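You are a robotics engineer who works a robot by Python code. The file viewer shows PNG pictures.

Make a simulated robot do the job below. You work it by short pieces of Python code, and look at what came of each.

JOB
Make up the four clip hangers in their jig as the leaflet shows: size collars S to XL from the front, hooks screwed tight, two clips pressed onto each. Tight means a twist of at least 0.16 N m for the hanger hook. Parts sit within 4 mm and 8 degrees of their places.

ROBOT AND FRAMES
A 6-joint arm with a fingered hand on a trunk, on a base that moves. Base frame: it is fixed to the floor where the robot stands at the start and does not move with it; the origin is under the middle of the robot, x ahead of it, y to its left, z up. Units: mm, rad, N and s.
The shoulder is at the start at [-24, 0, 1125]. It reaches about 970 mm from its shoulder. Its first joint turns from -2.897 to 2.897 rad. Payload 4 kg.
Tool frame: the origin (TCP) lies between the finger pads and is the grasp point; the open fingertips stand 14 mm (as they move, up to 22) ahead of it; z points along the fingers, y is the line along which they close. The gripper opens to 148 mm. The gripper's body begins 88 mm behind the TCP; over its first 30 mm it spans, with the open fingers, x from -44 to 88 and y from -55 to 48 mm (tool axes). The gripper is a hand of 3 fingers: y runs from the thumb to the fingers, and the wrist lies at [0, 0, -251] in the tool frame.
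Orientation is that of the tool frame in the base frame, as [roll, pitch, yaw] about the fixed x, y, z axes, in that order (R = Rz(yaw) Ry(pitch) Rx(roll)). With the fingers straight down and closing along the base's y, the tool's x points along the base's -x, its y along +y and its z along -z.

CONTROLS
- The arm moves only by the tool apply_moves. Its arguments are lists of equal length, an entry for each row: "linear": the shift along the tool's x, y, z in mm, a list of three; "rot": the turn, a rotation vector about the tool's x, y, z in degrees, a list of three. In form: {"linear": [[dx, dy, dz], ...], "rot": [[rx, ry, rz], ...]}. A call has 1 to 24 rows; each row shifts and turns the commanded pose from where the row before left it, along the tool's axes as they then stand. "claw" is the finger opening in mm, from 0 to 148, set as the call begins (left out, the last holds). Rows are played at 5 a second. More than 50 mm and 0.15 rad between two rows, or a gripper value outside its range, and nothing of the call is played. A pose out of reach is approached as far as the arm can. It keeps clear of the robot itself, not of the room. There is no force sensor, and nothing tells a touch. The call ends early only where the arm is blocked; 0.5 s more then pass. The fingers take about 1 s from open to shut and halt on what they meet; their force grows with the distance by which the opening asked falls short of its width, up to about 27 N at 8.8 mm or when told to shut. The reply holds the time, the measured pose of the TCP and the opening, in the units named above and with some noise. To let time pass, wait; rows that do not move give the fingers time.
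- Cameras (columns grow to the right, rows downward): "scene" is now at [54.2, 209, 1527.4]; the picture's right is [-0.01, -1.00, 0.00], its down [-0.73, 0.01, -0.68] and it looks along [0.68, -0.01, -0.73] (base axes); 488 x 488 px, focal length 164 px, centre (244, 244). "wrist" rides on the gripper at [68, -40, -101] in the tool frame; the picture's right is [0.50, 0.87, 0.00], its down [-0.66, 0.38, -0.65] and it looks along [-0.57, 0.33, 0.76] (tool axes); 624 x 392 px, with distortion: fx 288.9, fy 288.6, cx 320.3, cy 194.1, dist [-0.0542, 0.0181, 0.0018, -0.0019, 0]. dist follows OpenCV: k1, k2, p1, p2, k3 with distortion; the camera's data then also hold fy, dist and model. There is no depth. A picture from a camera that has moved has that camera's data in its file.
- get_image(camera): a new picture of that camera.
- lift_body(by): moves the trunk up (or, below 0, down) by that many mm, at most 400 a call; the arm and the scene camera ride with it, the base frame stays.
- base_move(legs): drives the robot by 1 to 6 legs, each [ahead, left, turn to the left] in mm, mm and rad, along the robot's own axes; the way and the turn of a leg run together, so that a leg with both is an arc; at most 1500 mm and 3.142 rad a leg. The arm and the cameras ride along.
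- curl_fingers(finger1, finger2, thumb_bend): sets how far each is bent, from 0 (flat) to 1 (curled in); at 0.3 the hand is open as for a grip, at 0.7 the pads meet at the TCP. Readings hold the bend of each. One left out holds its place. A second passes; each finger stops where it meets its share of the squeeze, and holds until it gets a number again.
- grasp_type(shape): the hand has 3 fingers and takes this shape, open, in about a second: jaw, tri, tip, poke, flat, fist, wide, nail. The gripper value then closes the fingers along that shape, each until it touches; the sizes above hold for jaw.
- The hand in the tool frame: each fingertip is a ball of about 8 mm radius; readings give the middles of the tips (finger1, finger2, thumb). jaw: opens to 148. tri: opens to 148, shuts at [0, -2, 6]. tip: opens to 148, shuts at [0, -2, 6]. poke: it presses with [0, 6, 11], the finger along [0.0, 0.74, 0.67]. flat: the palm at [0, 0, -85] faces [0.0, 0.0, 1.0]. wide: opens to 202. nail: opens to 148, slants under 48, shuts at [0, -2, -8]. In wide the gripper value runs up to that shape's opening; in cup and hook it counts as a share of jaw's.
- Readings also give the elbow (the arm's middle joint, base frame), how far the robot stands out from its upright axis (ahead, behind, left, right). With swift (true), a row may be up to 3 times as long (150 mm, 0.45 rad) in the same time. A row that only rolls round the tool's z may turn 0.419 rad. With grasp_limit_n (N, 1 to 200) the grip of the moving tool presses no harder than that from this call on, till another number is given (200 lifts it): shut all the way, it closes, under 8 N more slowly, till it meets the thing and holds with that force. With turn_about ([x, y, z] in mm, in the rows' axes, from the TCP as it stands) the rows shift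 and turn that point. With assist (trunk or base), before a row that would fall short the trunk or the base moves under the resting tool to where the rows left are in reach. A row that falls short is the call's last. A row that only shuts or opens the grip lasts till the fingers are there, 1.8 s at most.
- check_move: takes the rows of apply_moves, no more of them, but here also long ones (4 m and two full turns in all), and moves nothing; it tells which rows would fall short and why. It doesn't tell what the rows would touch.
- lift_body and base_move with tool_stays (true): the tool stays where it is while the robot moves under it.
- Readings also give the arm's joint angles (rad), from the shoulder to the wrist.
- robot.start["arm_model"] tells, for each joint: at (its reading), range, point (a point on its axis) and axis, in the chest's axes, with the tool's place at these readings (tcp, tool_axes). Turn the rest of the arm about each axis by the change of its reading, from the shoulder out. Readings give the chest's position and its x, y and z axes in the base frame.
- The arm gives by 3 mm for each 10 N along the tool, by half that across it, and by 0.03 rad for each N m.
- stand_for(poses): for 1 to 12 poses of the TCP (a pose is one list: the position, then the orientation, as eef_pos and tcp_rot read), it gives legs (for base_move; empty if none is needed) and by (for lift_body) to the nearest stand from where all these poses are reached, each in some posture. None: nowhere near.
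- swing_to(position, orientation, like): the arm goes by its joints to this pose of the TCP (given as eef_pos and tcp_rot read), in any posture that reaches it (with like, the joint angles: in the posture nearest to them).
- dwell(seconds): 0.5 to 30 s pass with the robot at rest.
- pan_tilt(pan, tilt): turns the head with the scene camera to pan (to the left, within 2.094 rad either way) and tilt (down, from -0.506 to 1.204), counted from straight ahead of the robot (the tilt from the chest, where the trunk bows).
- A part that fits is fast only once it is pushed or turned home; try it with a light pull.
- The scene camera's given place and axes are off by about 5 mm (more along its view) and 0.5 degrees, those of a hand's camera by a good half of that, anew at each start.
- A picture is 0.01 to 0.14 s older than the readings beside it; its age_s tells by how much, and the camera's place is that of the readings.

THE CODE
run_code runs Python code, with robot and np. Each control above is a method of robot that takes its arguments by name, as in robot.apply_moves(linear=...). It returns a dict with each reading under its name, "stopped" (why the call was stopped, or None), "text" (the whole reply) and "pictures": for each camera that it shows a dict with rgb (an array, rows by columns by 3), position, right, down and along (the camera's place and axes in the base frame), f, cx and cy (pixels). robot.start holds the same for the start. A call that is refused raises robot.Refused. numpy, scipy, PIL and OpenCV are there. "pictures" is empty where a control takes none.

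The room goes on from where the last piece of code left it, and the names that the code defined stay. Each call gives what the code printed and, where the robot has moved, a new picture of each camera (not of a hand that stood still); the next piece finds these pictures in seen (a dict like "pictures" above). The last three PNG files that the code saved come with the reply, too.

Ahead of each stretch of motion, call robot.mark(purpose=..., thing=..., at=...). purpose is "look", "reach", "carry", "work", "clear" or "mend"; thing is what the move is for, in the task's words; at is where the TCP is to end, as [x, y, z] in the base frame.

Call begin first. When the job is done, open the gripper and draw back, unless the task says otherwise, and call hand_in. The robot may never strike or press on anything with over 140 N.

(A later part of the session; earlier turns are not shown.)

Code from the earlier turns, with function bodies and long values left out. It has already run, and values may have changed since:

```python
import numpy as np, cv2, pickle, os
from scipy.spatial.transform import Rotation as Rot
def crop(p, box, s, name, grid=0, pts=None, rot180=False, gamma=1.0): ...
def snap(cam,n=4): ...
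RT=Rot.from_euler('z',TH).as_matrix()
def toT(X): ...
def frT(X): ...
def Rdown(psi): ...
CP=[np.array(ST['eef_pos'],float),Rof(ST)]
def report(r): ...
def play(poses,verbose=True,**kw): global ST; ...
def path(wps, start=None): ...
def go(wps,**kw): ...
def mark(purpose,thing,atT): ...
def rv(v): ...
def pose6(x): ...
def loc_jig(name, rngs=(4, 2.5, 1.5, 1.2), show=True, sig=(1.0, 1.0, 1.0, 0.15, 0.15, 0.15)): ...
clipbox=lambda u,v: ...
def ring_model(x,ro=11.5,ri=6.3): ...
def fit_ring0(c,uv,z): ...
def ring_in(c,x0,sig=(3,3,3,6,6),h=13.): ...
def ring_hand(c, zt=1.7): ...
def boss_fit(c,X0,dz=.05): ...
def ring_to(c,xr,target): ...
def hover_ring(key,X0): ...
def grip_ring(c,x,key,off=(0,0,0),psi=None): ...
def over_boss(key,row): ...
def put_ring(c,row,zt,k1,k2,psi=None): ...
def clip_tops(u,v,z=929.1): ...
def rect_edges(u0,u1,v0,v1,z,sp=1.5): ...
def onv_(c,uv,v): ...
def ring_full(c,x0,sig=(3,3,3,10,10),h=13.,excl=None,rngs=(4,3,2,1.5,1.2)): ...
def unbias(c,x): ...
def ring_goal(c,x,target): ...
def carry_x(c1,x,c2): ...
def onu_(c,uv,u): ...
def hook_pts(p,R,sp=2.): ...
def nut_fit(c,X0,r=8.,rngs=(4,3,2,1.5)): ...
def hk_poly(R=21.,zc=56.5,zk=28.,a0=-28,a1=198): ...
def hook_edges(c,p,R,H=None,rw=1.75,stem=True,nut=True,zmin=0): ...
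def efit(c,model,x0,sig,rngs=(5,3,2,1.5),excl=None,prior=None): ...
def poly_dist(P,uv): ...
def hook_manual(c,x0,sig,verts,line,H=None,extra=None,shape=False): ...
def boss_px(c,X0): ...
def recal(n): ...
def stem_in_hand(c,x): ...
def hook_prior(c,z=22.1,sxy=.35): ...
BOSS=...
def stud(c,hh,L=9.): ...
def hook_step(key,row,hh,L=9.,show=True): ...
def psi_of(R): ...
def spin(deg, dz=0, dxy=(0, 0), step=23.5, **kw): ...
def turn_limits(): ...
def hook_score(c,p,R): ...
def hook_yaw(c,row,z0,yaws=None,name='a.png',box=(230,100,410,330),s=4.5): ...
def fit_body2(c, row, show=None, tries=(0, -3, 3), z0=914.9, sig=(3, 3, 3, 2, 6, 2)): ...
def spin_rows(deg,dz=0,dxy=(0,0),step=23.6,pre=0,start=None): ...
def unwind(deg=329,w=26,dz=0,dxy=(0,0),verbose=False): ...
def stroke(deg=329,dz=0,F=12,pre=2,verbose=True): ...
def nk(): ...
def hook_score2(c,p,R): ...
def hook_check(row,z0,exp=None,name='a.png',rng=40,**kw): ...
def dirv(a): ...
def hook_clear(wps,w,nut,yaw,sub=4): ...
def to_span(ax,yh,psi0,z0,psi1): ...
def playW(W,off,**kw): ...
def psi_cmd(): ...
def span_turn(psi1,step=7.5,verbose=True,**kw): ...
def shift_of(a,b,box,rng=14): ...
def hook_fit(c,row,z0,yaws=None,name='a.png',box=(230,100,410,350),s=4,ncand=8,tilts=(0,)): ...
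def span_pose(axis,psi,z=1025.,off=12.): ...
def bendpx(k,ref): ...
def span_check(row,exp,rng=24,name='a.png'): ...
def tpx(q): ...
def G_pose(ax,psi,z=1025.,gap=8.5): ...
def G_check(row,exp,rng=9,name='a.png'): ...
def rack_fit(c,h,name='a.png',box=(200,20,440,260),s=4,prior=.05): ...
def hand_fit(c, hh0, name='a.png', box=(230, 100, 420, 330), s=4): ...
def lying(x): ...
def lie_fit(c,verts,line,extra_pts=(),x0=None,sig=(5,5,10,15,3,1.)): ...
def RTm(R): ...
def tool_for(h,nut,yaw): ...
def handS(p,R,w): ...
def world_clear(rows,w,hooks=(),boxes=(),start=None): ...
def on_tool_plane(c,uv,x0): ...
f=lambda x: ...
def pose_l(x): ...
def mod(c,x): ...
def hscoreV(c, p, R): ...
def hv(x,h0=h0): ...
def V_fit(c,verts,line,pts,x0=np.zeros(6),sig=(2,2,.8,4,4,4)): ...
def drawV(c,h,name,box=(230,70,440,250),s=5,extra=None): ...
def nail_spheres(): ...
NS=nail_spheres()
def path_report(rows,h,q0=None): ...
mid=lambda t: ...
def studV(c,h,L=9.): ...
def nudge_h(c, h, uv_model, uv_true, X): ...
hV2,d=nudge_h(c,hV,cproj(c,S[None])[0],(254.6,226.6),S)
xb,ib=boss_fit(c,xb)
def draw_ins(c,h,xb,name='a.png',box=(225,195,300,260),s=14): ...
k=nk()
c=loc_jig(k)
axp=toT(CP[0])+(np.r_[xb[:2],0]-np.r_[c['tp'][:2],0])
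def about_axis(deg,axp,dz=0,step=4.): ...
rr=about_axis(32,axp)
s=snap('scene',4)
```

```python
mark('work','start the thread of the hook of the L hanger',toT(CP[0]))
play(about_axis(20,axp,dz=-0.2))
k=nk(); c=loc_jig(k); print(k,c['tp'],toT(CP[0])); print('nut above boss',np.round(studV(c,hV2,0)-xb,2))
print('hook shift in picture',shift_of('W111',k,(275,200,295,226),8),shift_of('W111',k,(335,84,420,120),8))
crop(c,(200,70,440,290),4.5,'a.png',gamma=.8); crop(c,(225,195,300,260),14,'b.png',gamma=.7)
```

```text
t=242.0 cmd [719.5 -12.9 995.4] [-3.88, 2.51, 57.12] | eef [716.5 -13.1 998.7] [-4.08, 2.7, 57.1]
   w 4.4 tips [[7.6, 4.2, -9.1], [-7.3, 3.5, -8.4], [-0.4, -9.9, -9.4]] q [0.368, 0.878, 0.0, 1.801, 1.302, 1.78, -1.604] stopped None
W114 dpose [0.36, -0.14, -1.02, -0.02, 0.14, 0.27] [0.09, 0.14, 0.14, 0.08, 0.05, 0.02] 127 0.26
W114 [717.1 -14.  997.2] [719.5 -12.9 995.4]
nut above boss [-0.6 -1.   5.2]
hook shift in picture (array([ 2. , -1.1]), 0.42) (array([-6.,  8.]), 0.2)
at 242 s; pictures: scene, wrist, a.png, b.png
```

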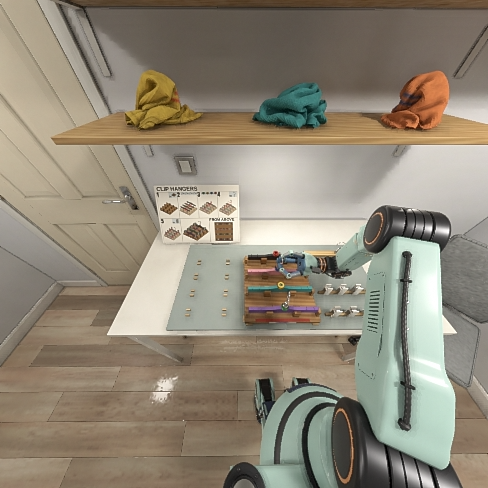

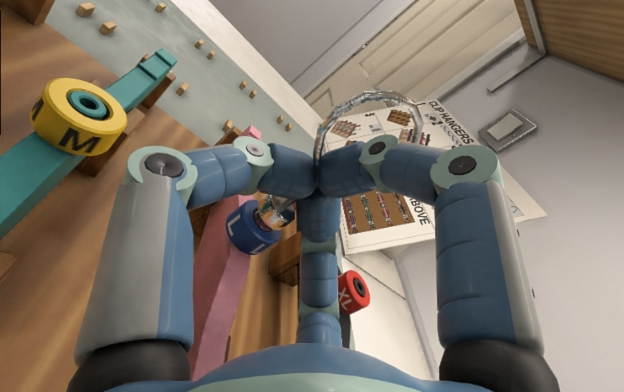

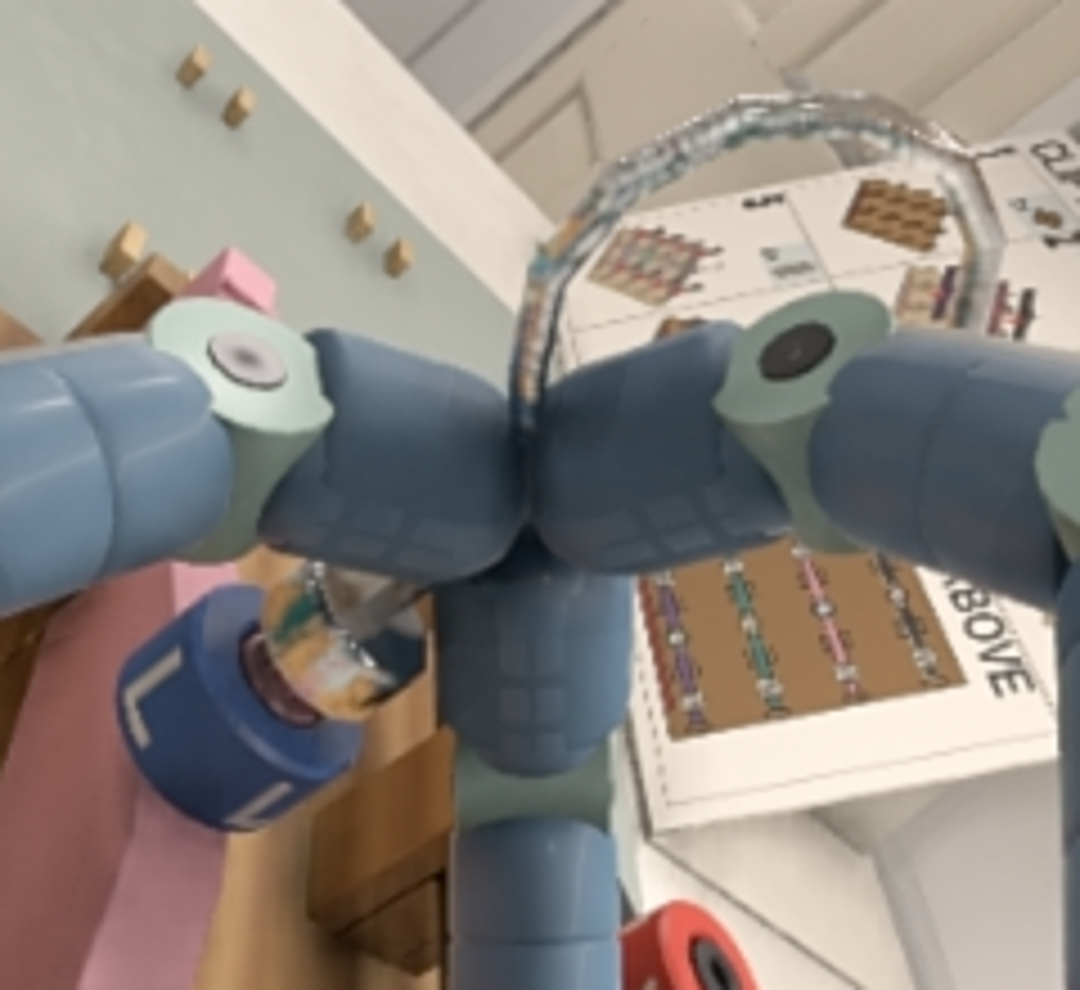

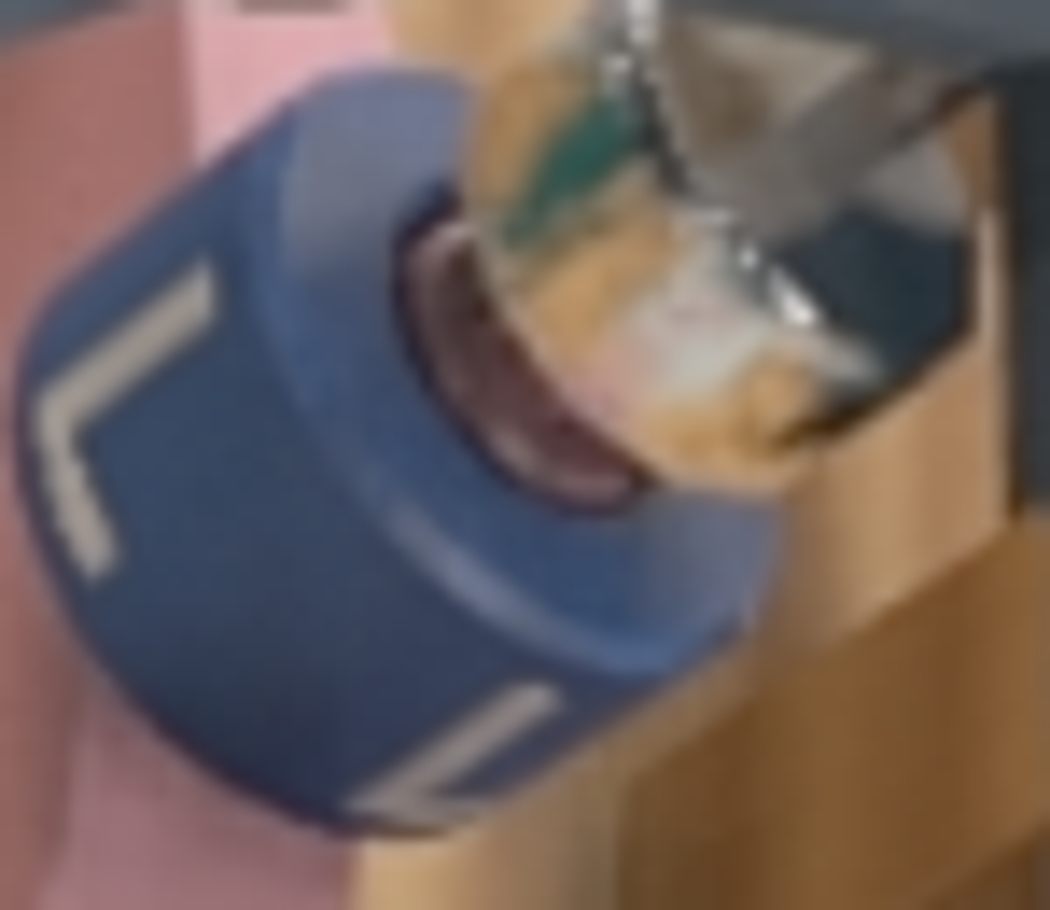

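```python
mark('work','light pull on the hook of the L hanger',toT(CP[0])+[0,0,4])
go([(toT(CP[0])+[0,0,4.5],CP[1],1.5)])
k=nk(); c=loc_jig(k); print(k,c['tp'],toT(CP[0]))
print('collar shift',shift_of('W114',k,(226,215,255,252),10),'nut',shift_of('W114',k,(262,200,290,226),8))
crop(c,(200,70,440,290),4.5,'a.png',gamma=.8); crop(c,(225,195,300,260),14,'b.png',gamma=.7)
```

```text
t=242.9 cmd [719.5 -12.9 999.9] [-3.88, 2.51, 57.12] | eef [ 716.7  -12.  1001.4] [-3.83, 2.5, 57.12]
   w 4.4 tips [[7.6, 4.2, -9.1], [-7.3, 3.5, -8.4], [-0.2, -10.0, -8.4]] q [0.367, 0.867, 0.0, 1.806, 1.304, 1.78, -1.599] stopped None
W115 dpose [0.4, -0.41, 0.05, 0.12, 0.09, 0.22] [0.09, 0.18, 0.15, 0.1, 0.05, 0.02] 119 0.31
W115 [ 716.8  -12.9 1001.1] [719.5 -12.9 999.9]
collar shift (array([-1. ,  0.9]), 0.99) nut (array([-1. ,  0.2]), 0.93)
at 243 s; pictures: scene, wrist, a.png, b.png
```

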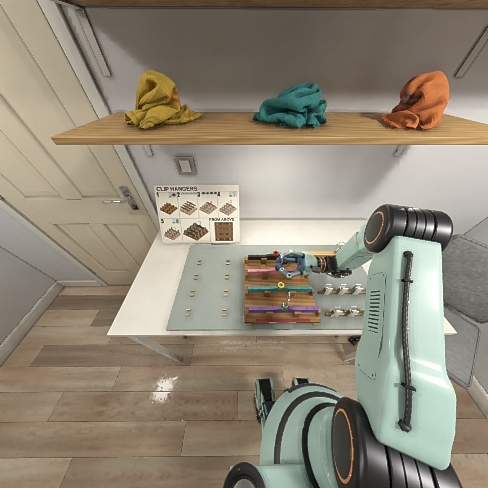

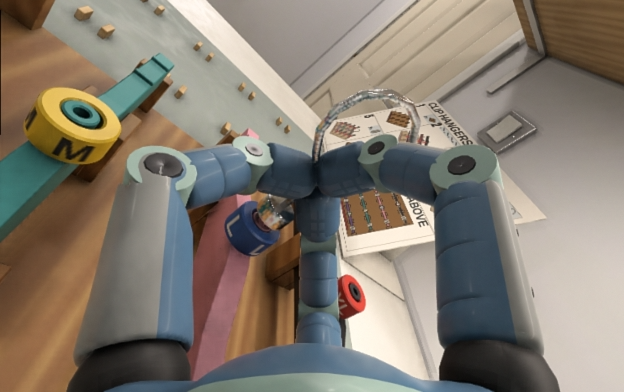

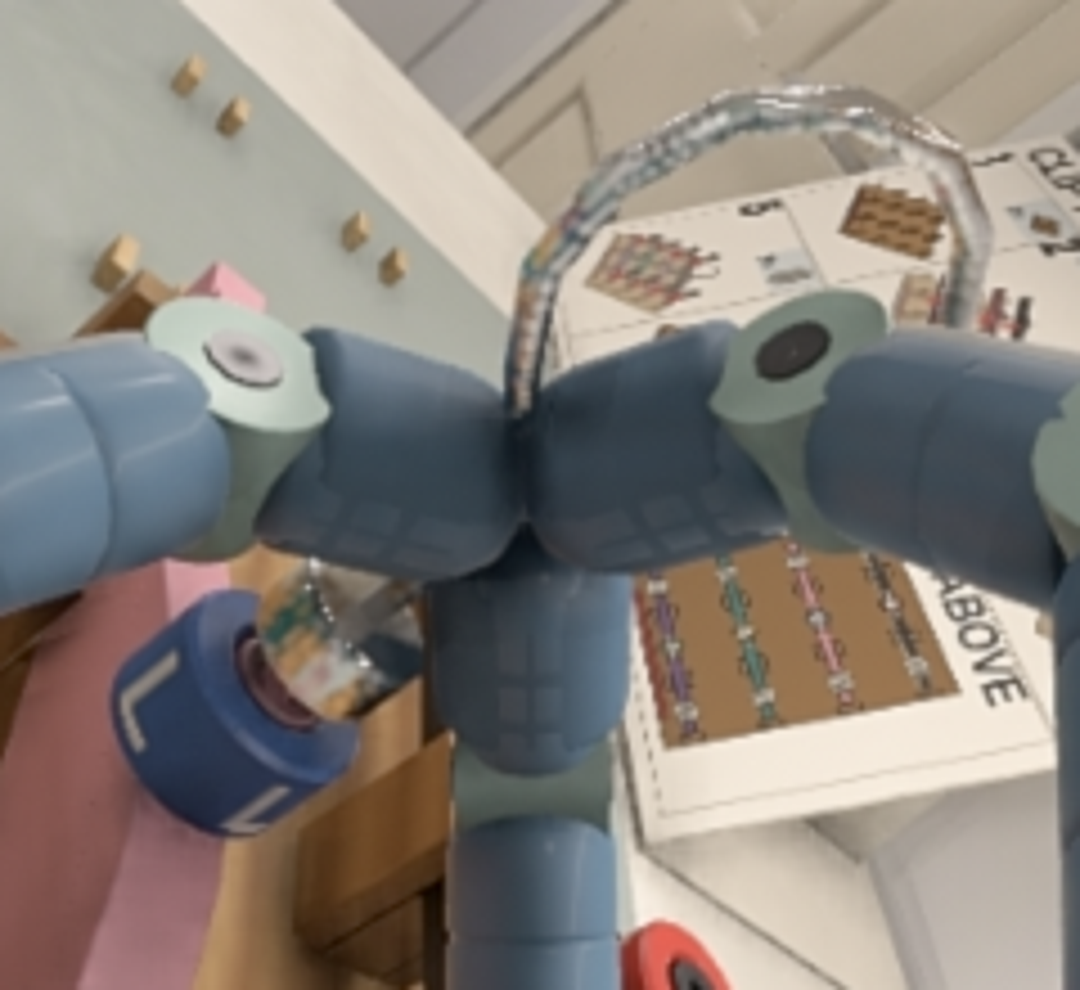

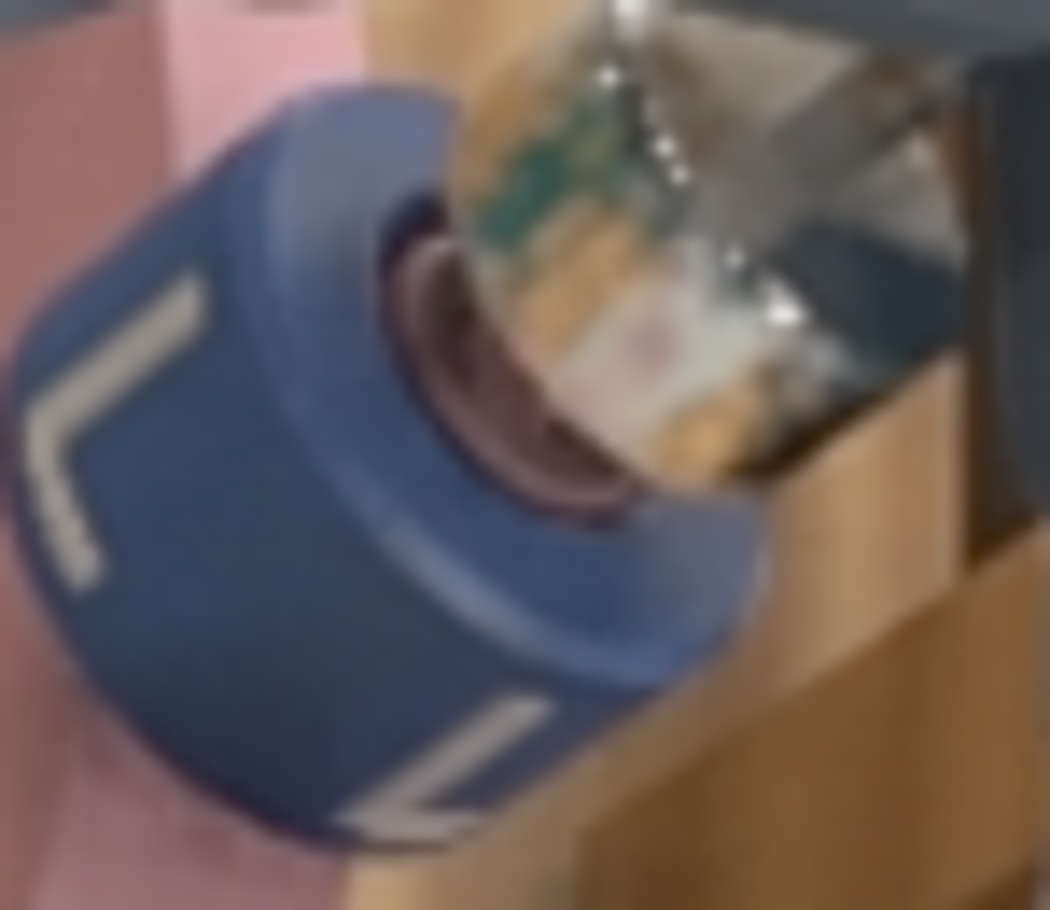

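```python
p=toT(CP[0])+[0,0,-3.6]
go([(p,CP[1],2)],verbose=False)
RH=RT.T@CP[1]; Rv=RT.T@Rdown(30); dR=Rot.from_matrix(RH.T@Rv).as_rotvec(); print(np.degrees(np.linalg.norm(dR)))
mid=lambda t:RT@RH@Rot.from_rotvec(dR*t).as_matrix()
top=np.array([717.,-21.5,1075])
mark('clear','hook of the L hanger',top)
rows=[(CP[0].copy(),CP[1].copy())]*2+path([(p-RH[:,2]*26,CP[1],13),(p-RH[:,2]*40+[0,0,50],mid(.3),30),(top+[0,-15,0],mid(.65),30),(top,mid(1.),30)])
Pk=hook_pts(np.r_[xb[:2],970],rv([0,0,-92]),2.)
print([round(float((np.linalg.norm((NS[:,:3]@(RT.T@R).T+toT(q))[:,None]-Pk[None],axis=2)-NS[:,3:4]-1.7).min())) for q,R in rows])
path_report(rows[2::2],(np.array([0,0,-60.]),np.eye(3)))
play(rows,claw=22,grasp_limit_n=12)
y,pp,c=hook_check(2,969.5,exp=-92,rng=24)
```

```text
94.4290443500927
[-7, -7, 2, 14, 18, 22, 22, 25, 22, 22, 23, 26, 29, 28, 27, 26, 25, 25]
[719.0, -26.0, 995.0] hand 6 hook 24 forearm 13 q [0.39, 0.9, 0.0, 1.77, 1.28, 1.79, -1.59] 0.0
[718.0, -42.0, 1007.0] hand 29 hook 36 forearm 48 q [0.42, 0.81, 0.0, 1.78, 1.21, 1.72, -1.55] 0.0
[718.0, -49.0, 1031.0] hand 58 hook 58 forearm 128 q [0.42, 0.63, 0.0, 1.8, 1.1, 1.57, -1.44] 0.0
[718.0, -50.0, 1050.0] hand 79 hook 75 forearm 198 q [0.38, 0.48, 0.0, 1.82, 0.98, 1.43, -1.32] 0.0
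[717.0, -43.0, 1062.0] hand 93 hook 84 forearm 246 q [0.3, 0.35, 0.0, 1.83, 0.83, 1.29, -1.17] 0.0
[717.0, -37.0, 1075.0] hand 106 hook 95 forearm 257 q [0.2, 0.25, 0.0, 1.82, 0.64, 1.18, -0.99] 0.0
[717.0, -31.0, 1075.0] hand 108 hook 94 forearm 257 q [0.07, 0.2, 0.0, 1.81, 0.4, 1.07, -0.77] 0.0
[717.0, -24.0, 1075.0] hand 109 hook 93 forearm 256 q [-0.07, 0.18, 0.0, 1.8, 0.12, 1.03, -0.51] 0.0
t=248.4 cmd [ 717.   -21.5 1075. ] [30.0, -0.0, 0.0] | eef [ 714.5  -21.6 1077.8] [29.82, -0.11, 0.0]
   w 21.9 tips [[15.9, 9.8, -8.4], [-16.1, 9.1, -8.3], [0.3, -18.9, -8.2]] q [-0.143, 0.175, 0.0, 1.799, -0.021, 1.04, -0.368] stopped None
W116 tcp [ 714.1  -20.9 1076.8] hook yaw -78.4 nut [713.3 -20.3] z 6.18 tilt 0.3 score 9.8 psi 29.85
at 248 s; pictures: scene, wrist, a.png
```

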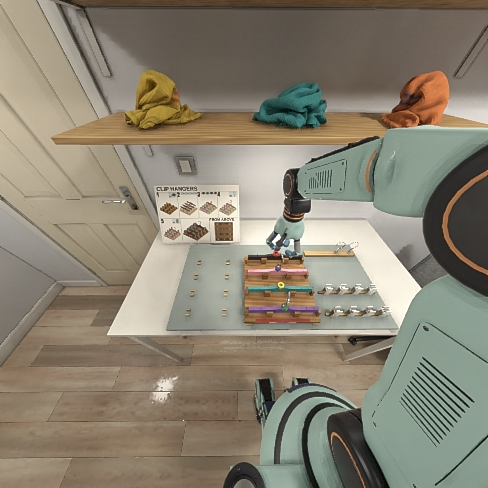

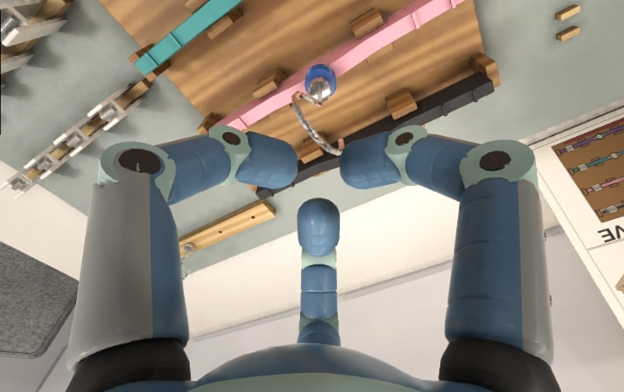

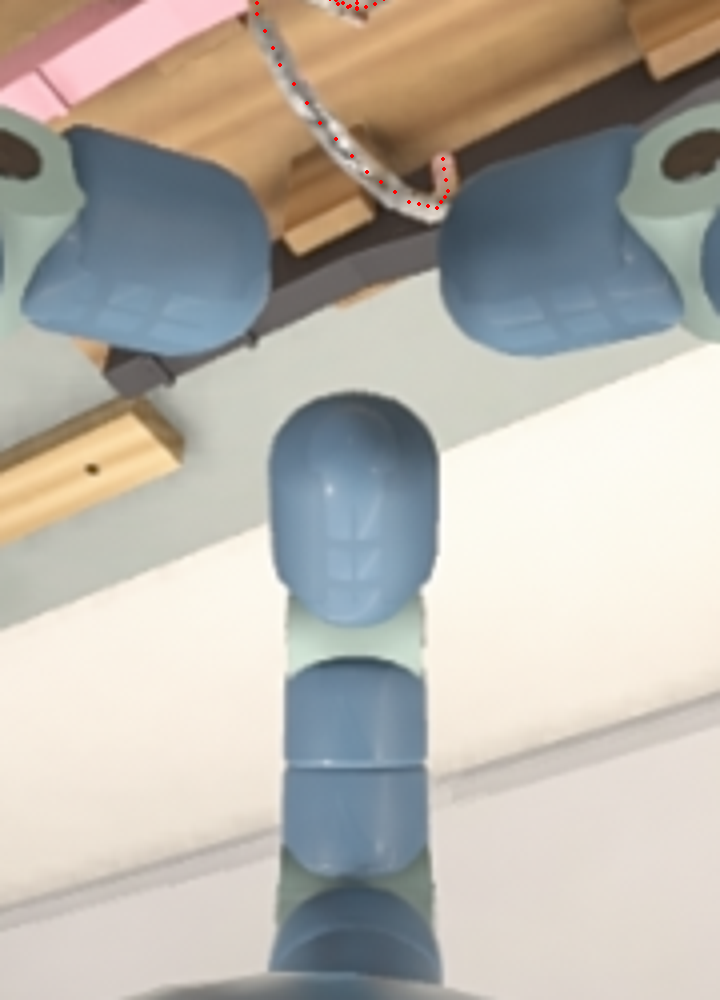

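```python
BOSS[2]=np.array([714.3,-20.7,963.]); OFFJ=np.array([2.6,-0.5,-1.6])
mark('reach','nut of the hook of the L hanger',[714.2,-20.6,979])
ST=robot.grasp_type(shape='jaw')
nut=np.array([714.0,-20.6,0])
rows=spin_rows(-94)
rows+=path([(nut+[0,0,1030]+OFFJ,149,24),(nut+[0,0,990]+OFFJ,174,24)],start=rows[-1])
print(world_clear(rows[4:],62,[(np.r_[nut[:2],969.3]+OFFJ,rv([0,0,-78.4]))]))
play(rows,claw=62,grasp_limit_n=12); print(turn_limits())
y,pp,c=hook_check(2,969.3,exp=-78,rng=12)
```

```text
[ 9.3 99. ]
t=252.3 cmd [716.6 -21.1 988.4] [174.0, 0.0, 0.0] | eef [713.2 -20.4 991.1] [173.87, 0.16, 0.1]
   w 62.2 tips [[34.1, 19.2, 6.1], [-33.0, 18.8, 6.3], [0.1, -38.7, 6.0]] q [-0.138, 0.286, 0.0, 1.915, -0.023, 0.806, -2.883] stopped None
["joints allow a turn about the tool's z of: [5.76, 0.0]"]
W117 tcp [713.  -21.2 990.1] hook yaw -78.4 nut [715.  -20.4] z 5.07 tilt -0.6 score 9.62 psi 173.88
at 252 s; pictures: scene, wrist, a.png
```

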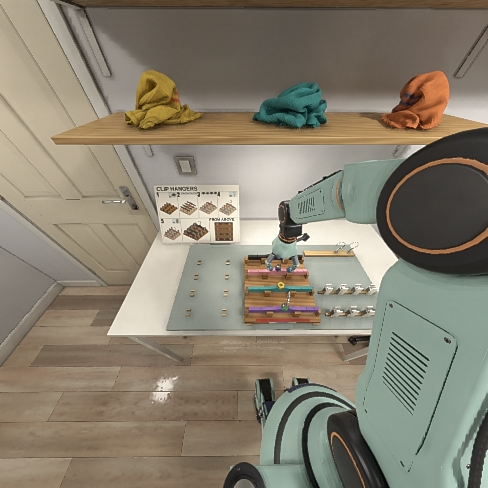

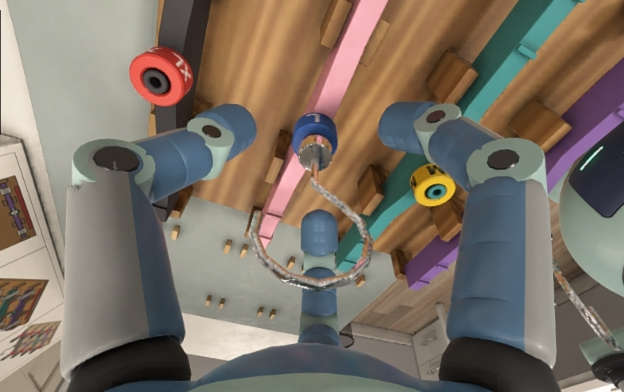

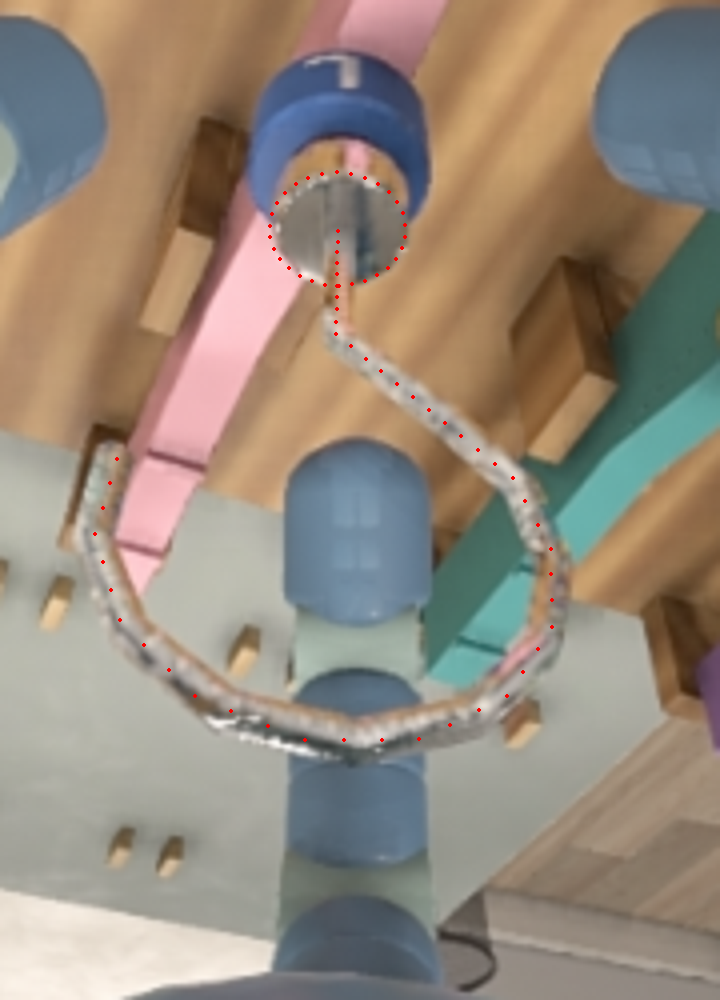

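```python
def tips_r(): return np.round([np.hypot(t[0],t[1]) for t in ST['fingertips']],1)
def wrap(a): return (a+180)%360-180
TURN={}
def run_strokes(row,y,degs,zs,last_unwind=None,tol=25):
    # zs: wanted TCP height at the end of each stroke
    for i,(d,z) in enumerate(zip(degs,zs)):
        stroke(d,dz=z-(toT(CP[0])[2]-OFFJ[2]),verbose=False); r=tips_r(); pe=toT(np.array(ST['eef_pos']))
        y1,pp,c=hook_check(row,963+max(0,5.5-TURN[row]/360*1.2-d/360*1.2),exp=wrap(y-d+4),rng=24,name='a.png')
        turned=d-wrap(y1-(y-d)); TURN[row]+=turned; y=y1
        print('  stroke',d,'turned',round(turned),'total',round(TURN[row]),'tips',r,'w',ST['grip_width'],'eef',pe,'t',ST['clock'])
        if r.min()<10.5 or r.max()>17.5 or abs(turned-d)>tol: print('STOP'); return y,False
        nxt=degs[i+1] if i+1<len(degs) else last_unwind
        if nxt: unwind(nxt,w=25)
    return y,True
mark('work','screw in the hook of the L hanger',[714.8,-20.5,977])
p=toT(CP[0])+[1.6,0.7,-11.6]; OFFJ=np.array([3.3,0,-1.7])
go([(p,CP[1],6)],claw=24,verbose=False)
TURN[2]=0
y,ok=run_strokes(2,-78.4,[329,329],[977.6,976.9],last_unwind=329)
```

```text
W118 tcp [715.1 -20.9 977.5] hook yaw -41.5 nut [714.6 -20.7] z 3.73 tilt 0.5 score 8.35 psi -155.35
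  stroke 329 turned 323 total 323 tips [14.6 13.1 13.1] w 12.9 eef [715.4 -21.3 977.2] t 257.4
W119 tcp [715.3 -19.6 976.6] hook yaw -8.8 nut [715.1 -19.8] z 2.98 tilt -0.5 score 8.27 psi -155.39
  stroke 329 turned 327 total 650 tips [15.1 13.2 13.3] w 13.6 eef [716.1 -18.8 977.4] t 265.8
at 270 s; pictures: scene, wrist, a.png
```

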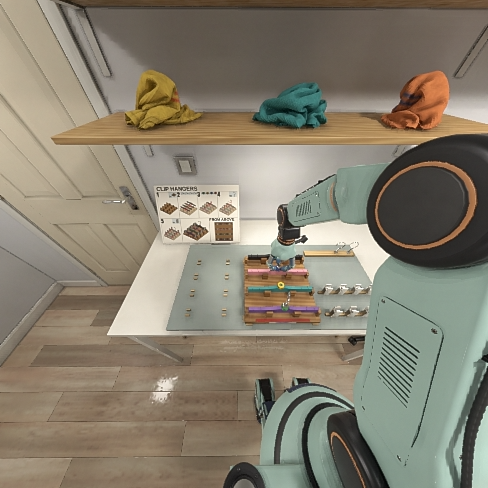

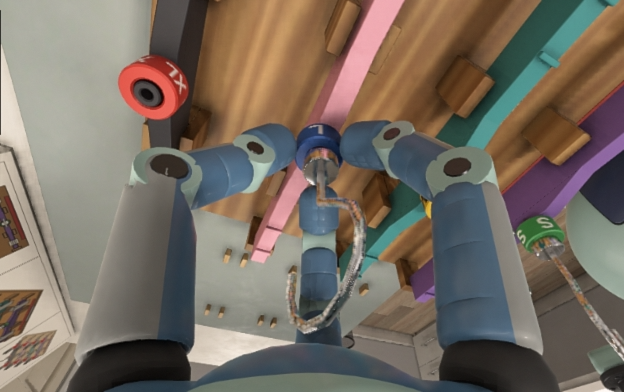

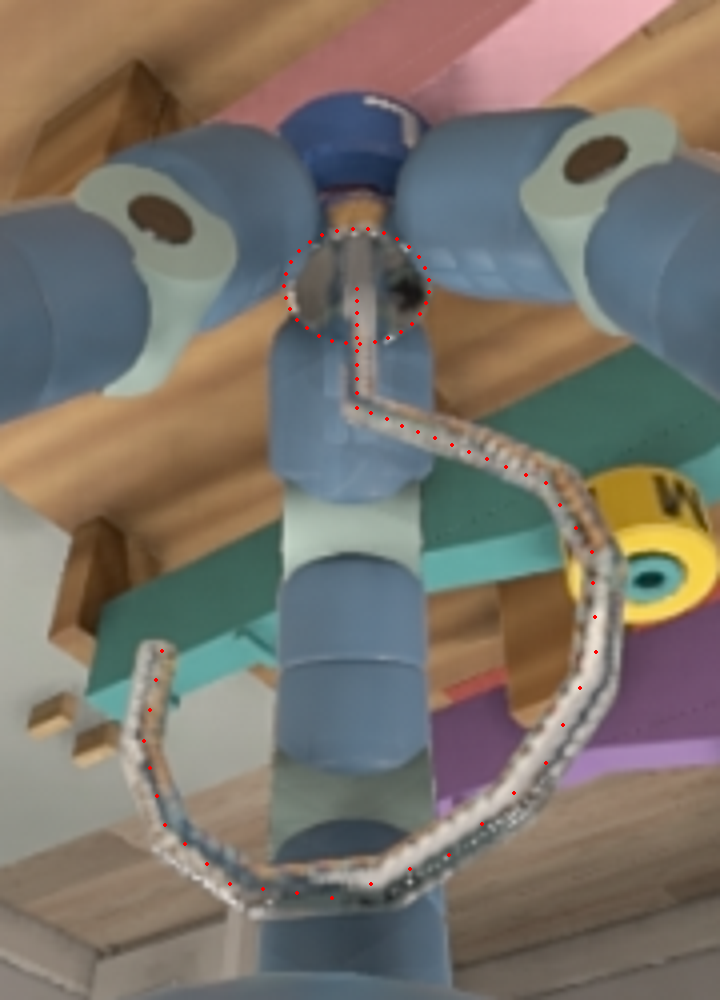

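```python
y,ok=run_strokes(2,y,[329,329,200],[976.6,976.3,976.2])
```

```text
W120 tcp [714.9 -20.6 976.2] hook yaw 24.6 nut [714.6 -22.5] z 2.56 tilt 0.0 score 7.69 psi -155.44
  stroke 329 turned 327 total 977 tips [13.5 12.  13.1] w 14.3 eef [715.3 -21.1 976.5] t 274.2
W121 tcp [715.9 -20.3 976.4] hook yaw 52.5 nut [714.4 -18.9] z 0.08 tilt -0.1 score 6.81 psi -155.38
  stroke 329 turned 332 total 1309 tips [12.9 13.6 13.8] w 14.9 eef [716.  -21.4 976.5] t 282.6
W122 tcp [715.3 -20.7 976.2] hook yaw -134.6 nut [713.3 -19.2] z -0.49 tilt -0.1 score 7.36 psi -155.23
  stroke 200 turned 187 total 1496 tips [13.6 12.3 12.8] w 11.9 eef [715.7 -20.2 976.9] t 288.8
at 289 s; pictures: scene, wrist, a.png
```

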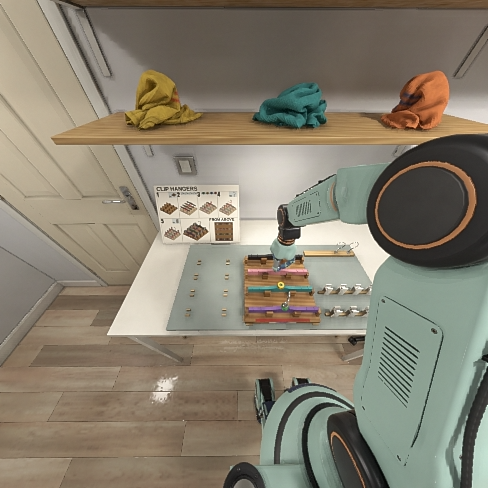

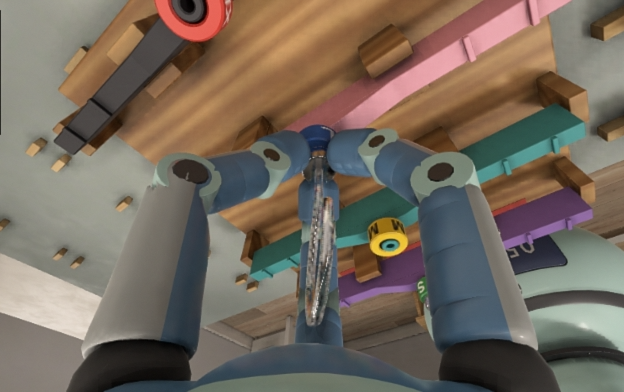

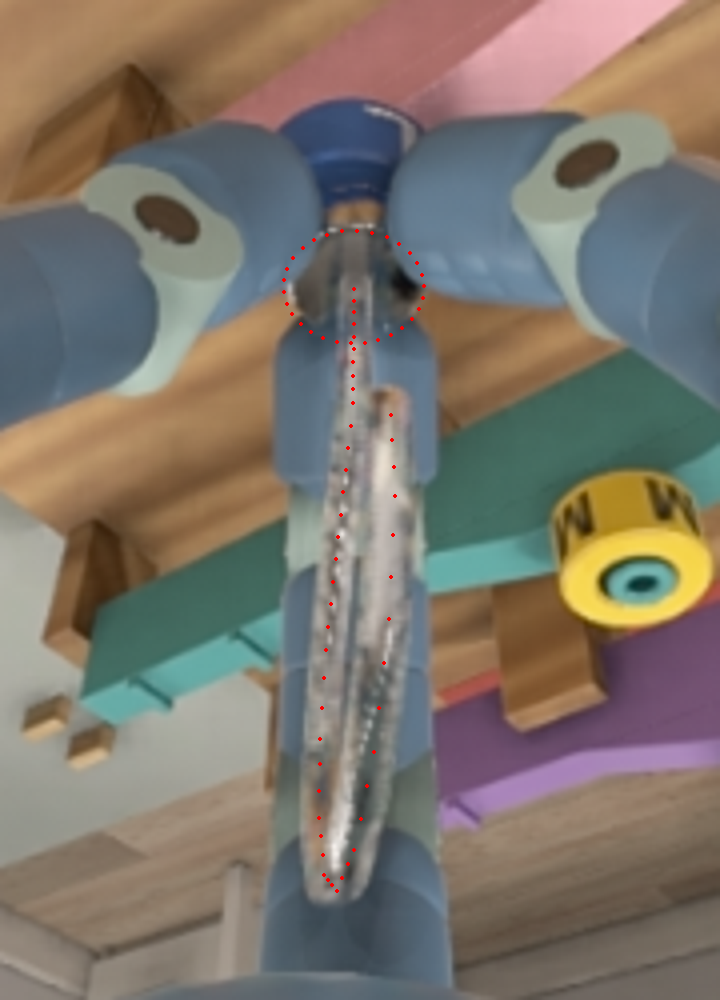

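```python
def G_pose(ax,psi,z=1025.,gap=9.,along=15.6): return np.r_[ax[0],ax[1],z]-gap*dirv(psi+90)+along*dirv(psi)
def to_G(ax,y,psi1,z0):
    Wp=[(np.r_[ax,z0],psi1),(G_pose(ax,psi1,1001,13,7),psi1),(G_pose(ax,psi1,1025,12.5),psi1),(G_pose(ax,psi1),psi1)]
    print('clearance',hook_clear(Wp,59,[*ax,963.5],y,10)); return Wp
ax=np.array([714.8,-20.5]); psi1=wrap(y-90); print(psi1)
Wp=to_G(ax,y,psi1,980)
mark('work','twist the hook of the L hanger tight',Wp[-1][0])
rows=spin_rows(-(psi1-psi_cmd()),dz=4,pre=1)
OFFG=np.array([3.0,0,-1.6])
rows+=path([(Wp[1][0]+OFFG,psi1,25),(Wp[2][0]+OFFG,psi1,13),(Wp[3][0]+OFFG,psi1,5)],start=rows[-1])
play(rows,claw=59,grasp_limit_n=24)
y,pp,c=G_check(2,y); print('wanted',Wp[-1][0])
```

```text
135.36201171174918
clearance [np.float64(13.0), np.float64(1.9), np.float64(-1.6)]
t=294.1 cmd [ 713.    -3.1 1023.4] [135.36, 0.0, 0.0] | eef [ 710.8   -3.8 1024.6] [135.2, 0.15, 0.1]
   w 58.4 tips [[32.1, 18.2, 5.8], [-32.2, 19.2, 5.8], [-0.1, -37.0, 5.1]] q [-0.182, 0.236, 0.0, 1.876, -0.028, 0.897, -2.164] stopped None
hook yaw -134.3 nut [714.9 -20.9] z 0.3 tilt 0.0 score 10.35 psi 135.27
   W123 lag of hand -0.09 tcp [ 711.    -3.2 1025.2] tips in hook frame [[22.0, -33.6, 56.0], [-42.3, -34.2, 56.3], [-9.8, 21.8, 56.8]] bend [0.54, 0.54, 0.54]
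wanted [ 710.    -3.1 1025. ]
at 294 s; pictures: scene, wrist, a.png
```

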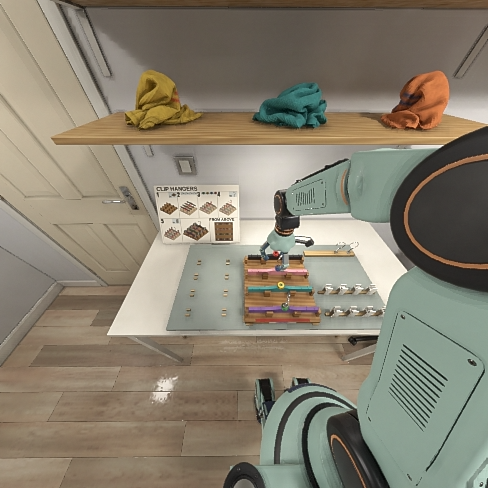

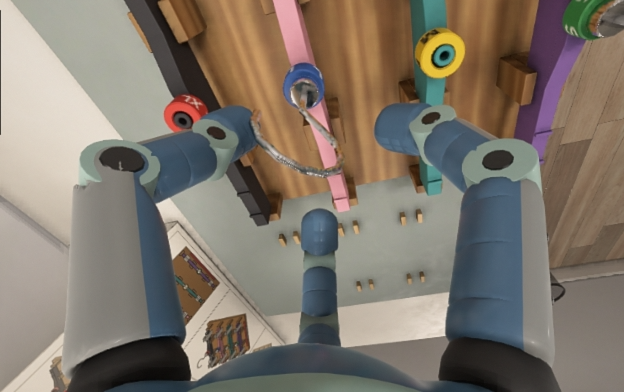

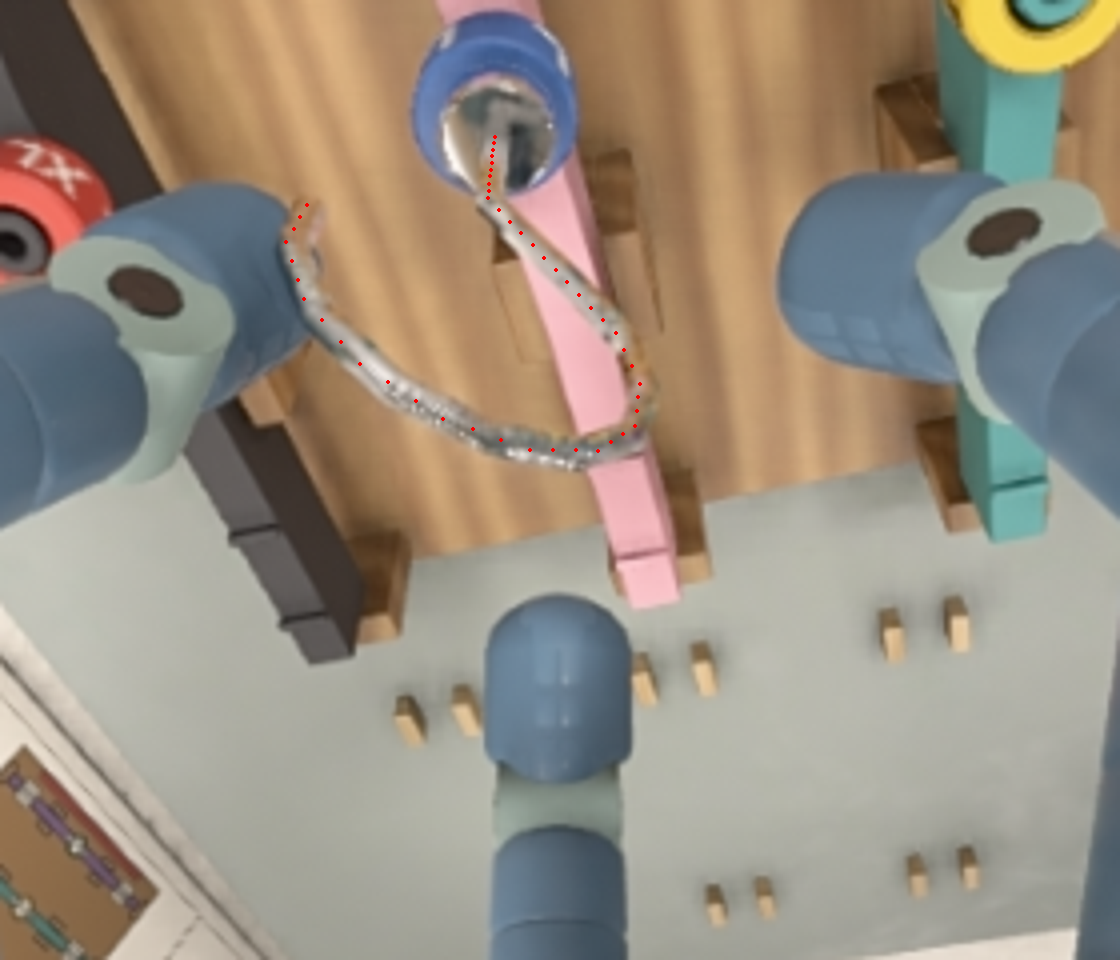

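```python
ST=robot.curl_fingers(finger1=0.645); report(ST)
OFFG=np.array([2.4,0,-1.7])
def G_turn(psi1,step=8.4,verbose=True,**kw):
    a0=psi_cmd(); n=max(1,int(np.ceil(abs(psi1-a0)/step)))
    return play([(frT(G_pose(ax,a)+OFFG),Rdown(a)) for a in np.linspace(a0,psi1,n+1)[1:]],verbose=verbose,**kw)
def G_check2(row,rng=12):
    y,pp,c=G_check(row,wrap(psi_cmd()+90+4),rng); print('   wind-up',round(wrap(y-90-psi_of(RT@c['tR'])),1),'tcp-wanted',np.round(c['tp']-G_pose(ax,psi_cmd()),1),'finger1 r',tips_r()[0]); return y,pp,c
if tips_r()[0]<24:
    G_turn(20)
    y,pp,c=G_check2(2)
```

```text
t=295.3 cmd [ 713.    -3.1 1023.4] [135.36, 0.0, 0.0] | eef [ 710.9   -3.7 1024.3] [135.26, -0.02, 0.1]
   w 35.3 tips [[16.7, 10.1, 5.9], [-32.2, 19.2, 5.8], [-0.1, -37.0, 5.1]] q [-0.182, 0.237, 0.0, 1.876, -0.028, 0.897, -2.164] stopped None
t=298.5 cmd [ 734.9  -23.6 1023.3] [20.0, 0.0, 0.0] | eef [ 732.9  -24.1 1025. ] [19.91, -0.07, -0.08]
   w 33.7 tips [[14.8, 7.9, 4.3], [-32.2, 19.2, 5.8], [0.2, -38.2, 6.2]] q [-0.129, 0.278, 0.0, 1.806, -0.023, 0.927, -0.206] stopped None
hook yaw 106.9 nut [715.  -22.8] z -0.3 tilt -0.0 score 10.43 psi 19.85
   W124 lag of hand -0.15 tcp [ 732.7  -24.2 1025.2] tips in hook frame [[8.6, -23.6, 58.1], [-37.7, -37.3, 56.7], [-8.3, 21.7, 56.4]] bend [0.65, 0.54, 0.54]
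   wind-up -3.0 tcp-wanted [ 0.1 -0.6  0.2] finger1 r 16.8
at 299 s; pictures: scene, wrist, a.png
```

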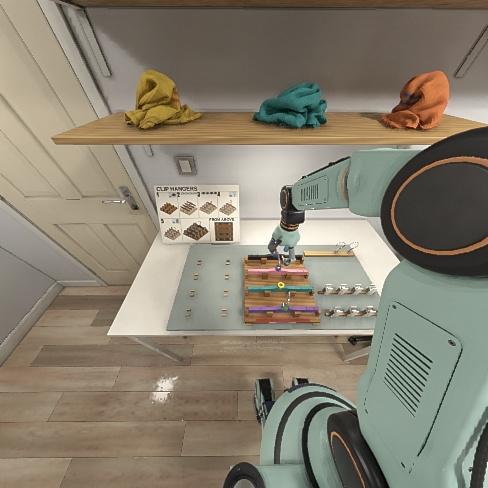

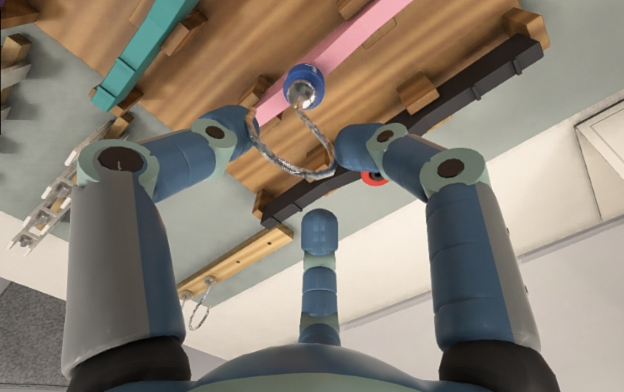

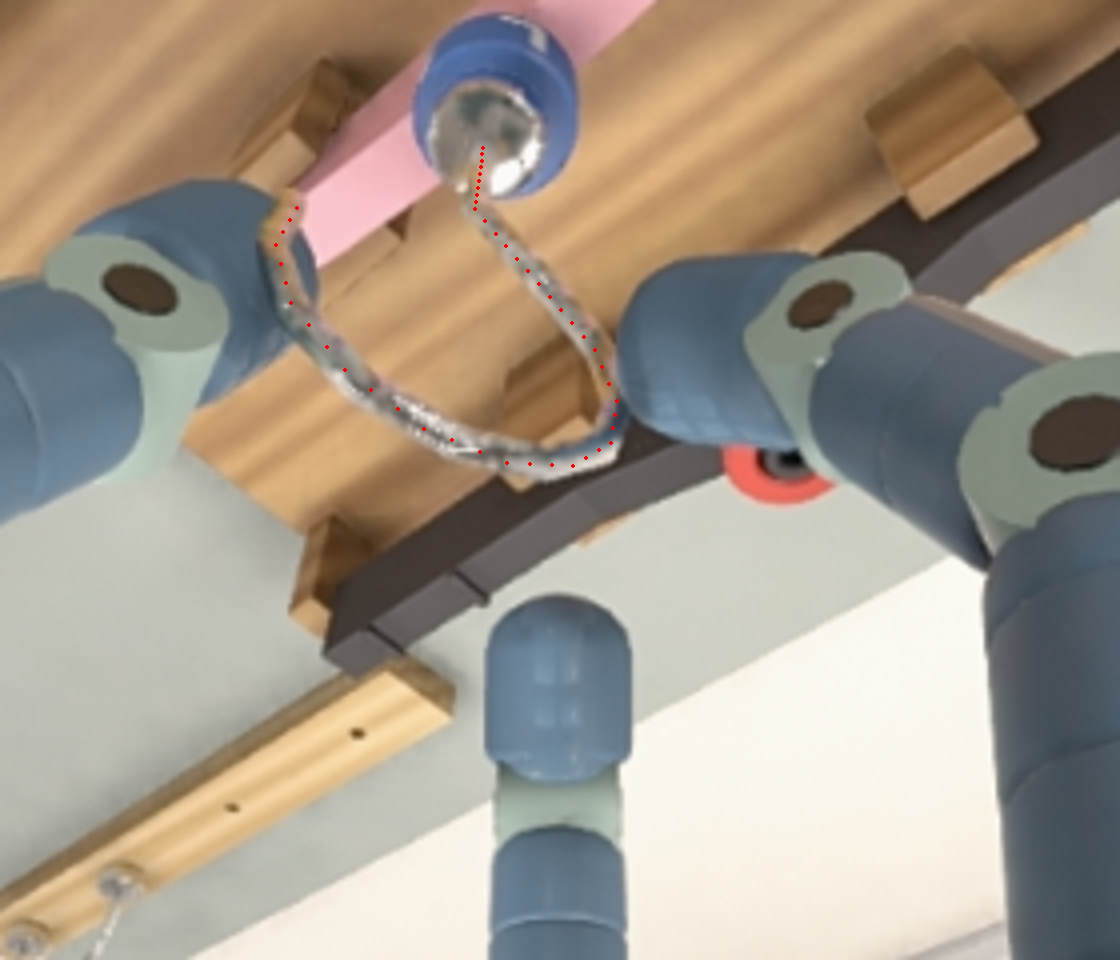

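```python
import inspect
print(ST['text'][:1500])
print(ax,OFFG,psi_cmd())
```

```text
clock: 298.5
eef_pos: [707.9, 191.2, 1025.0]
tcp_rot: [-3.14, 0.001, 2.215]
grip_width: 33.7
shape: fingers
bend: [0.65, 0.54, 0.54]
fingertips: [[14.8, 7.9, 4.3], [-32.2, 19.2, 5.8], [0.2, -38.2, 6.2]]
joint angles: [-0.129, 0.278, 0.0, 1.806, -0.023, 0.927, -0.206]
elbow: [436.3, 67.1, 1452.8]
joints allow a turn about the tool's z of: [3.142, -2.793]
trunk travel left (down, up): [-275.0, 42.0]
robot x, y, heading: [293.1, 3.5, 0.295]
stands out: [517.0, 278.0, 336.0, 260.0]
chest position: [238.2, -13.5, 1129.6]
chest axes: [[0.9478, 0.2902, -0.1323], [-0.2928, 0.9562, 0.0], [0.1265, 0.0388, 0.9912]]
head pan, tilt: [-0.012, 0.822]
[714.8 -20.5] [ 2.4  0.  -1.7] 20.0
at 299 s; pictures: none, as the robot has not moved
```

```python
mark('work','screw the hook tight on the L hanger',G_pose(ax,-96))
G_turn(-22); r=G_check2(2)
```

```text
t=300.0 cmd [ 728.3  -34.7 1023.3] [-22.0, 0.0, 0.0] | eef [ 724.4  -35.9 1023.1] [-22.14, -0.03, 0.01]
   w 33.5 tips [[14.8, 7.9, 4.3], [-32.2, 19.2, 5.8], [0.2, -38.2, 6.2]] q [-0.106, 0.258, 0.0, 1.841, -0.017, 0.911, 0.503] stopped None
hook yaw 65.2 nut [713.6 -20.6] z 0.23 tilt -1.9 score 10.36 psi -22.05
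   W125 lag of hand -0.05 tcp [ 724.4  -35.2 1024.5] tips in hook frame [[7.3, -24.8, 56.1], [-39.2, -38.3, 54.9], [-9.6, 20.6, 55.9]] bend [0.65, 0.54, 0.54]
   wind-up -2.8 tcp-wanted [-1.5 -0.5 -0.5] finger1 r 16.8
at 300 s; pictures: scene, wrist, a.png
```

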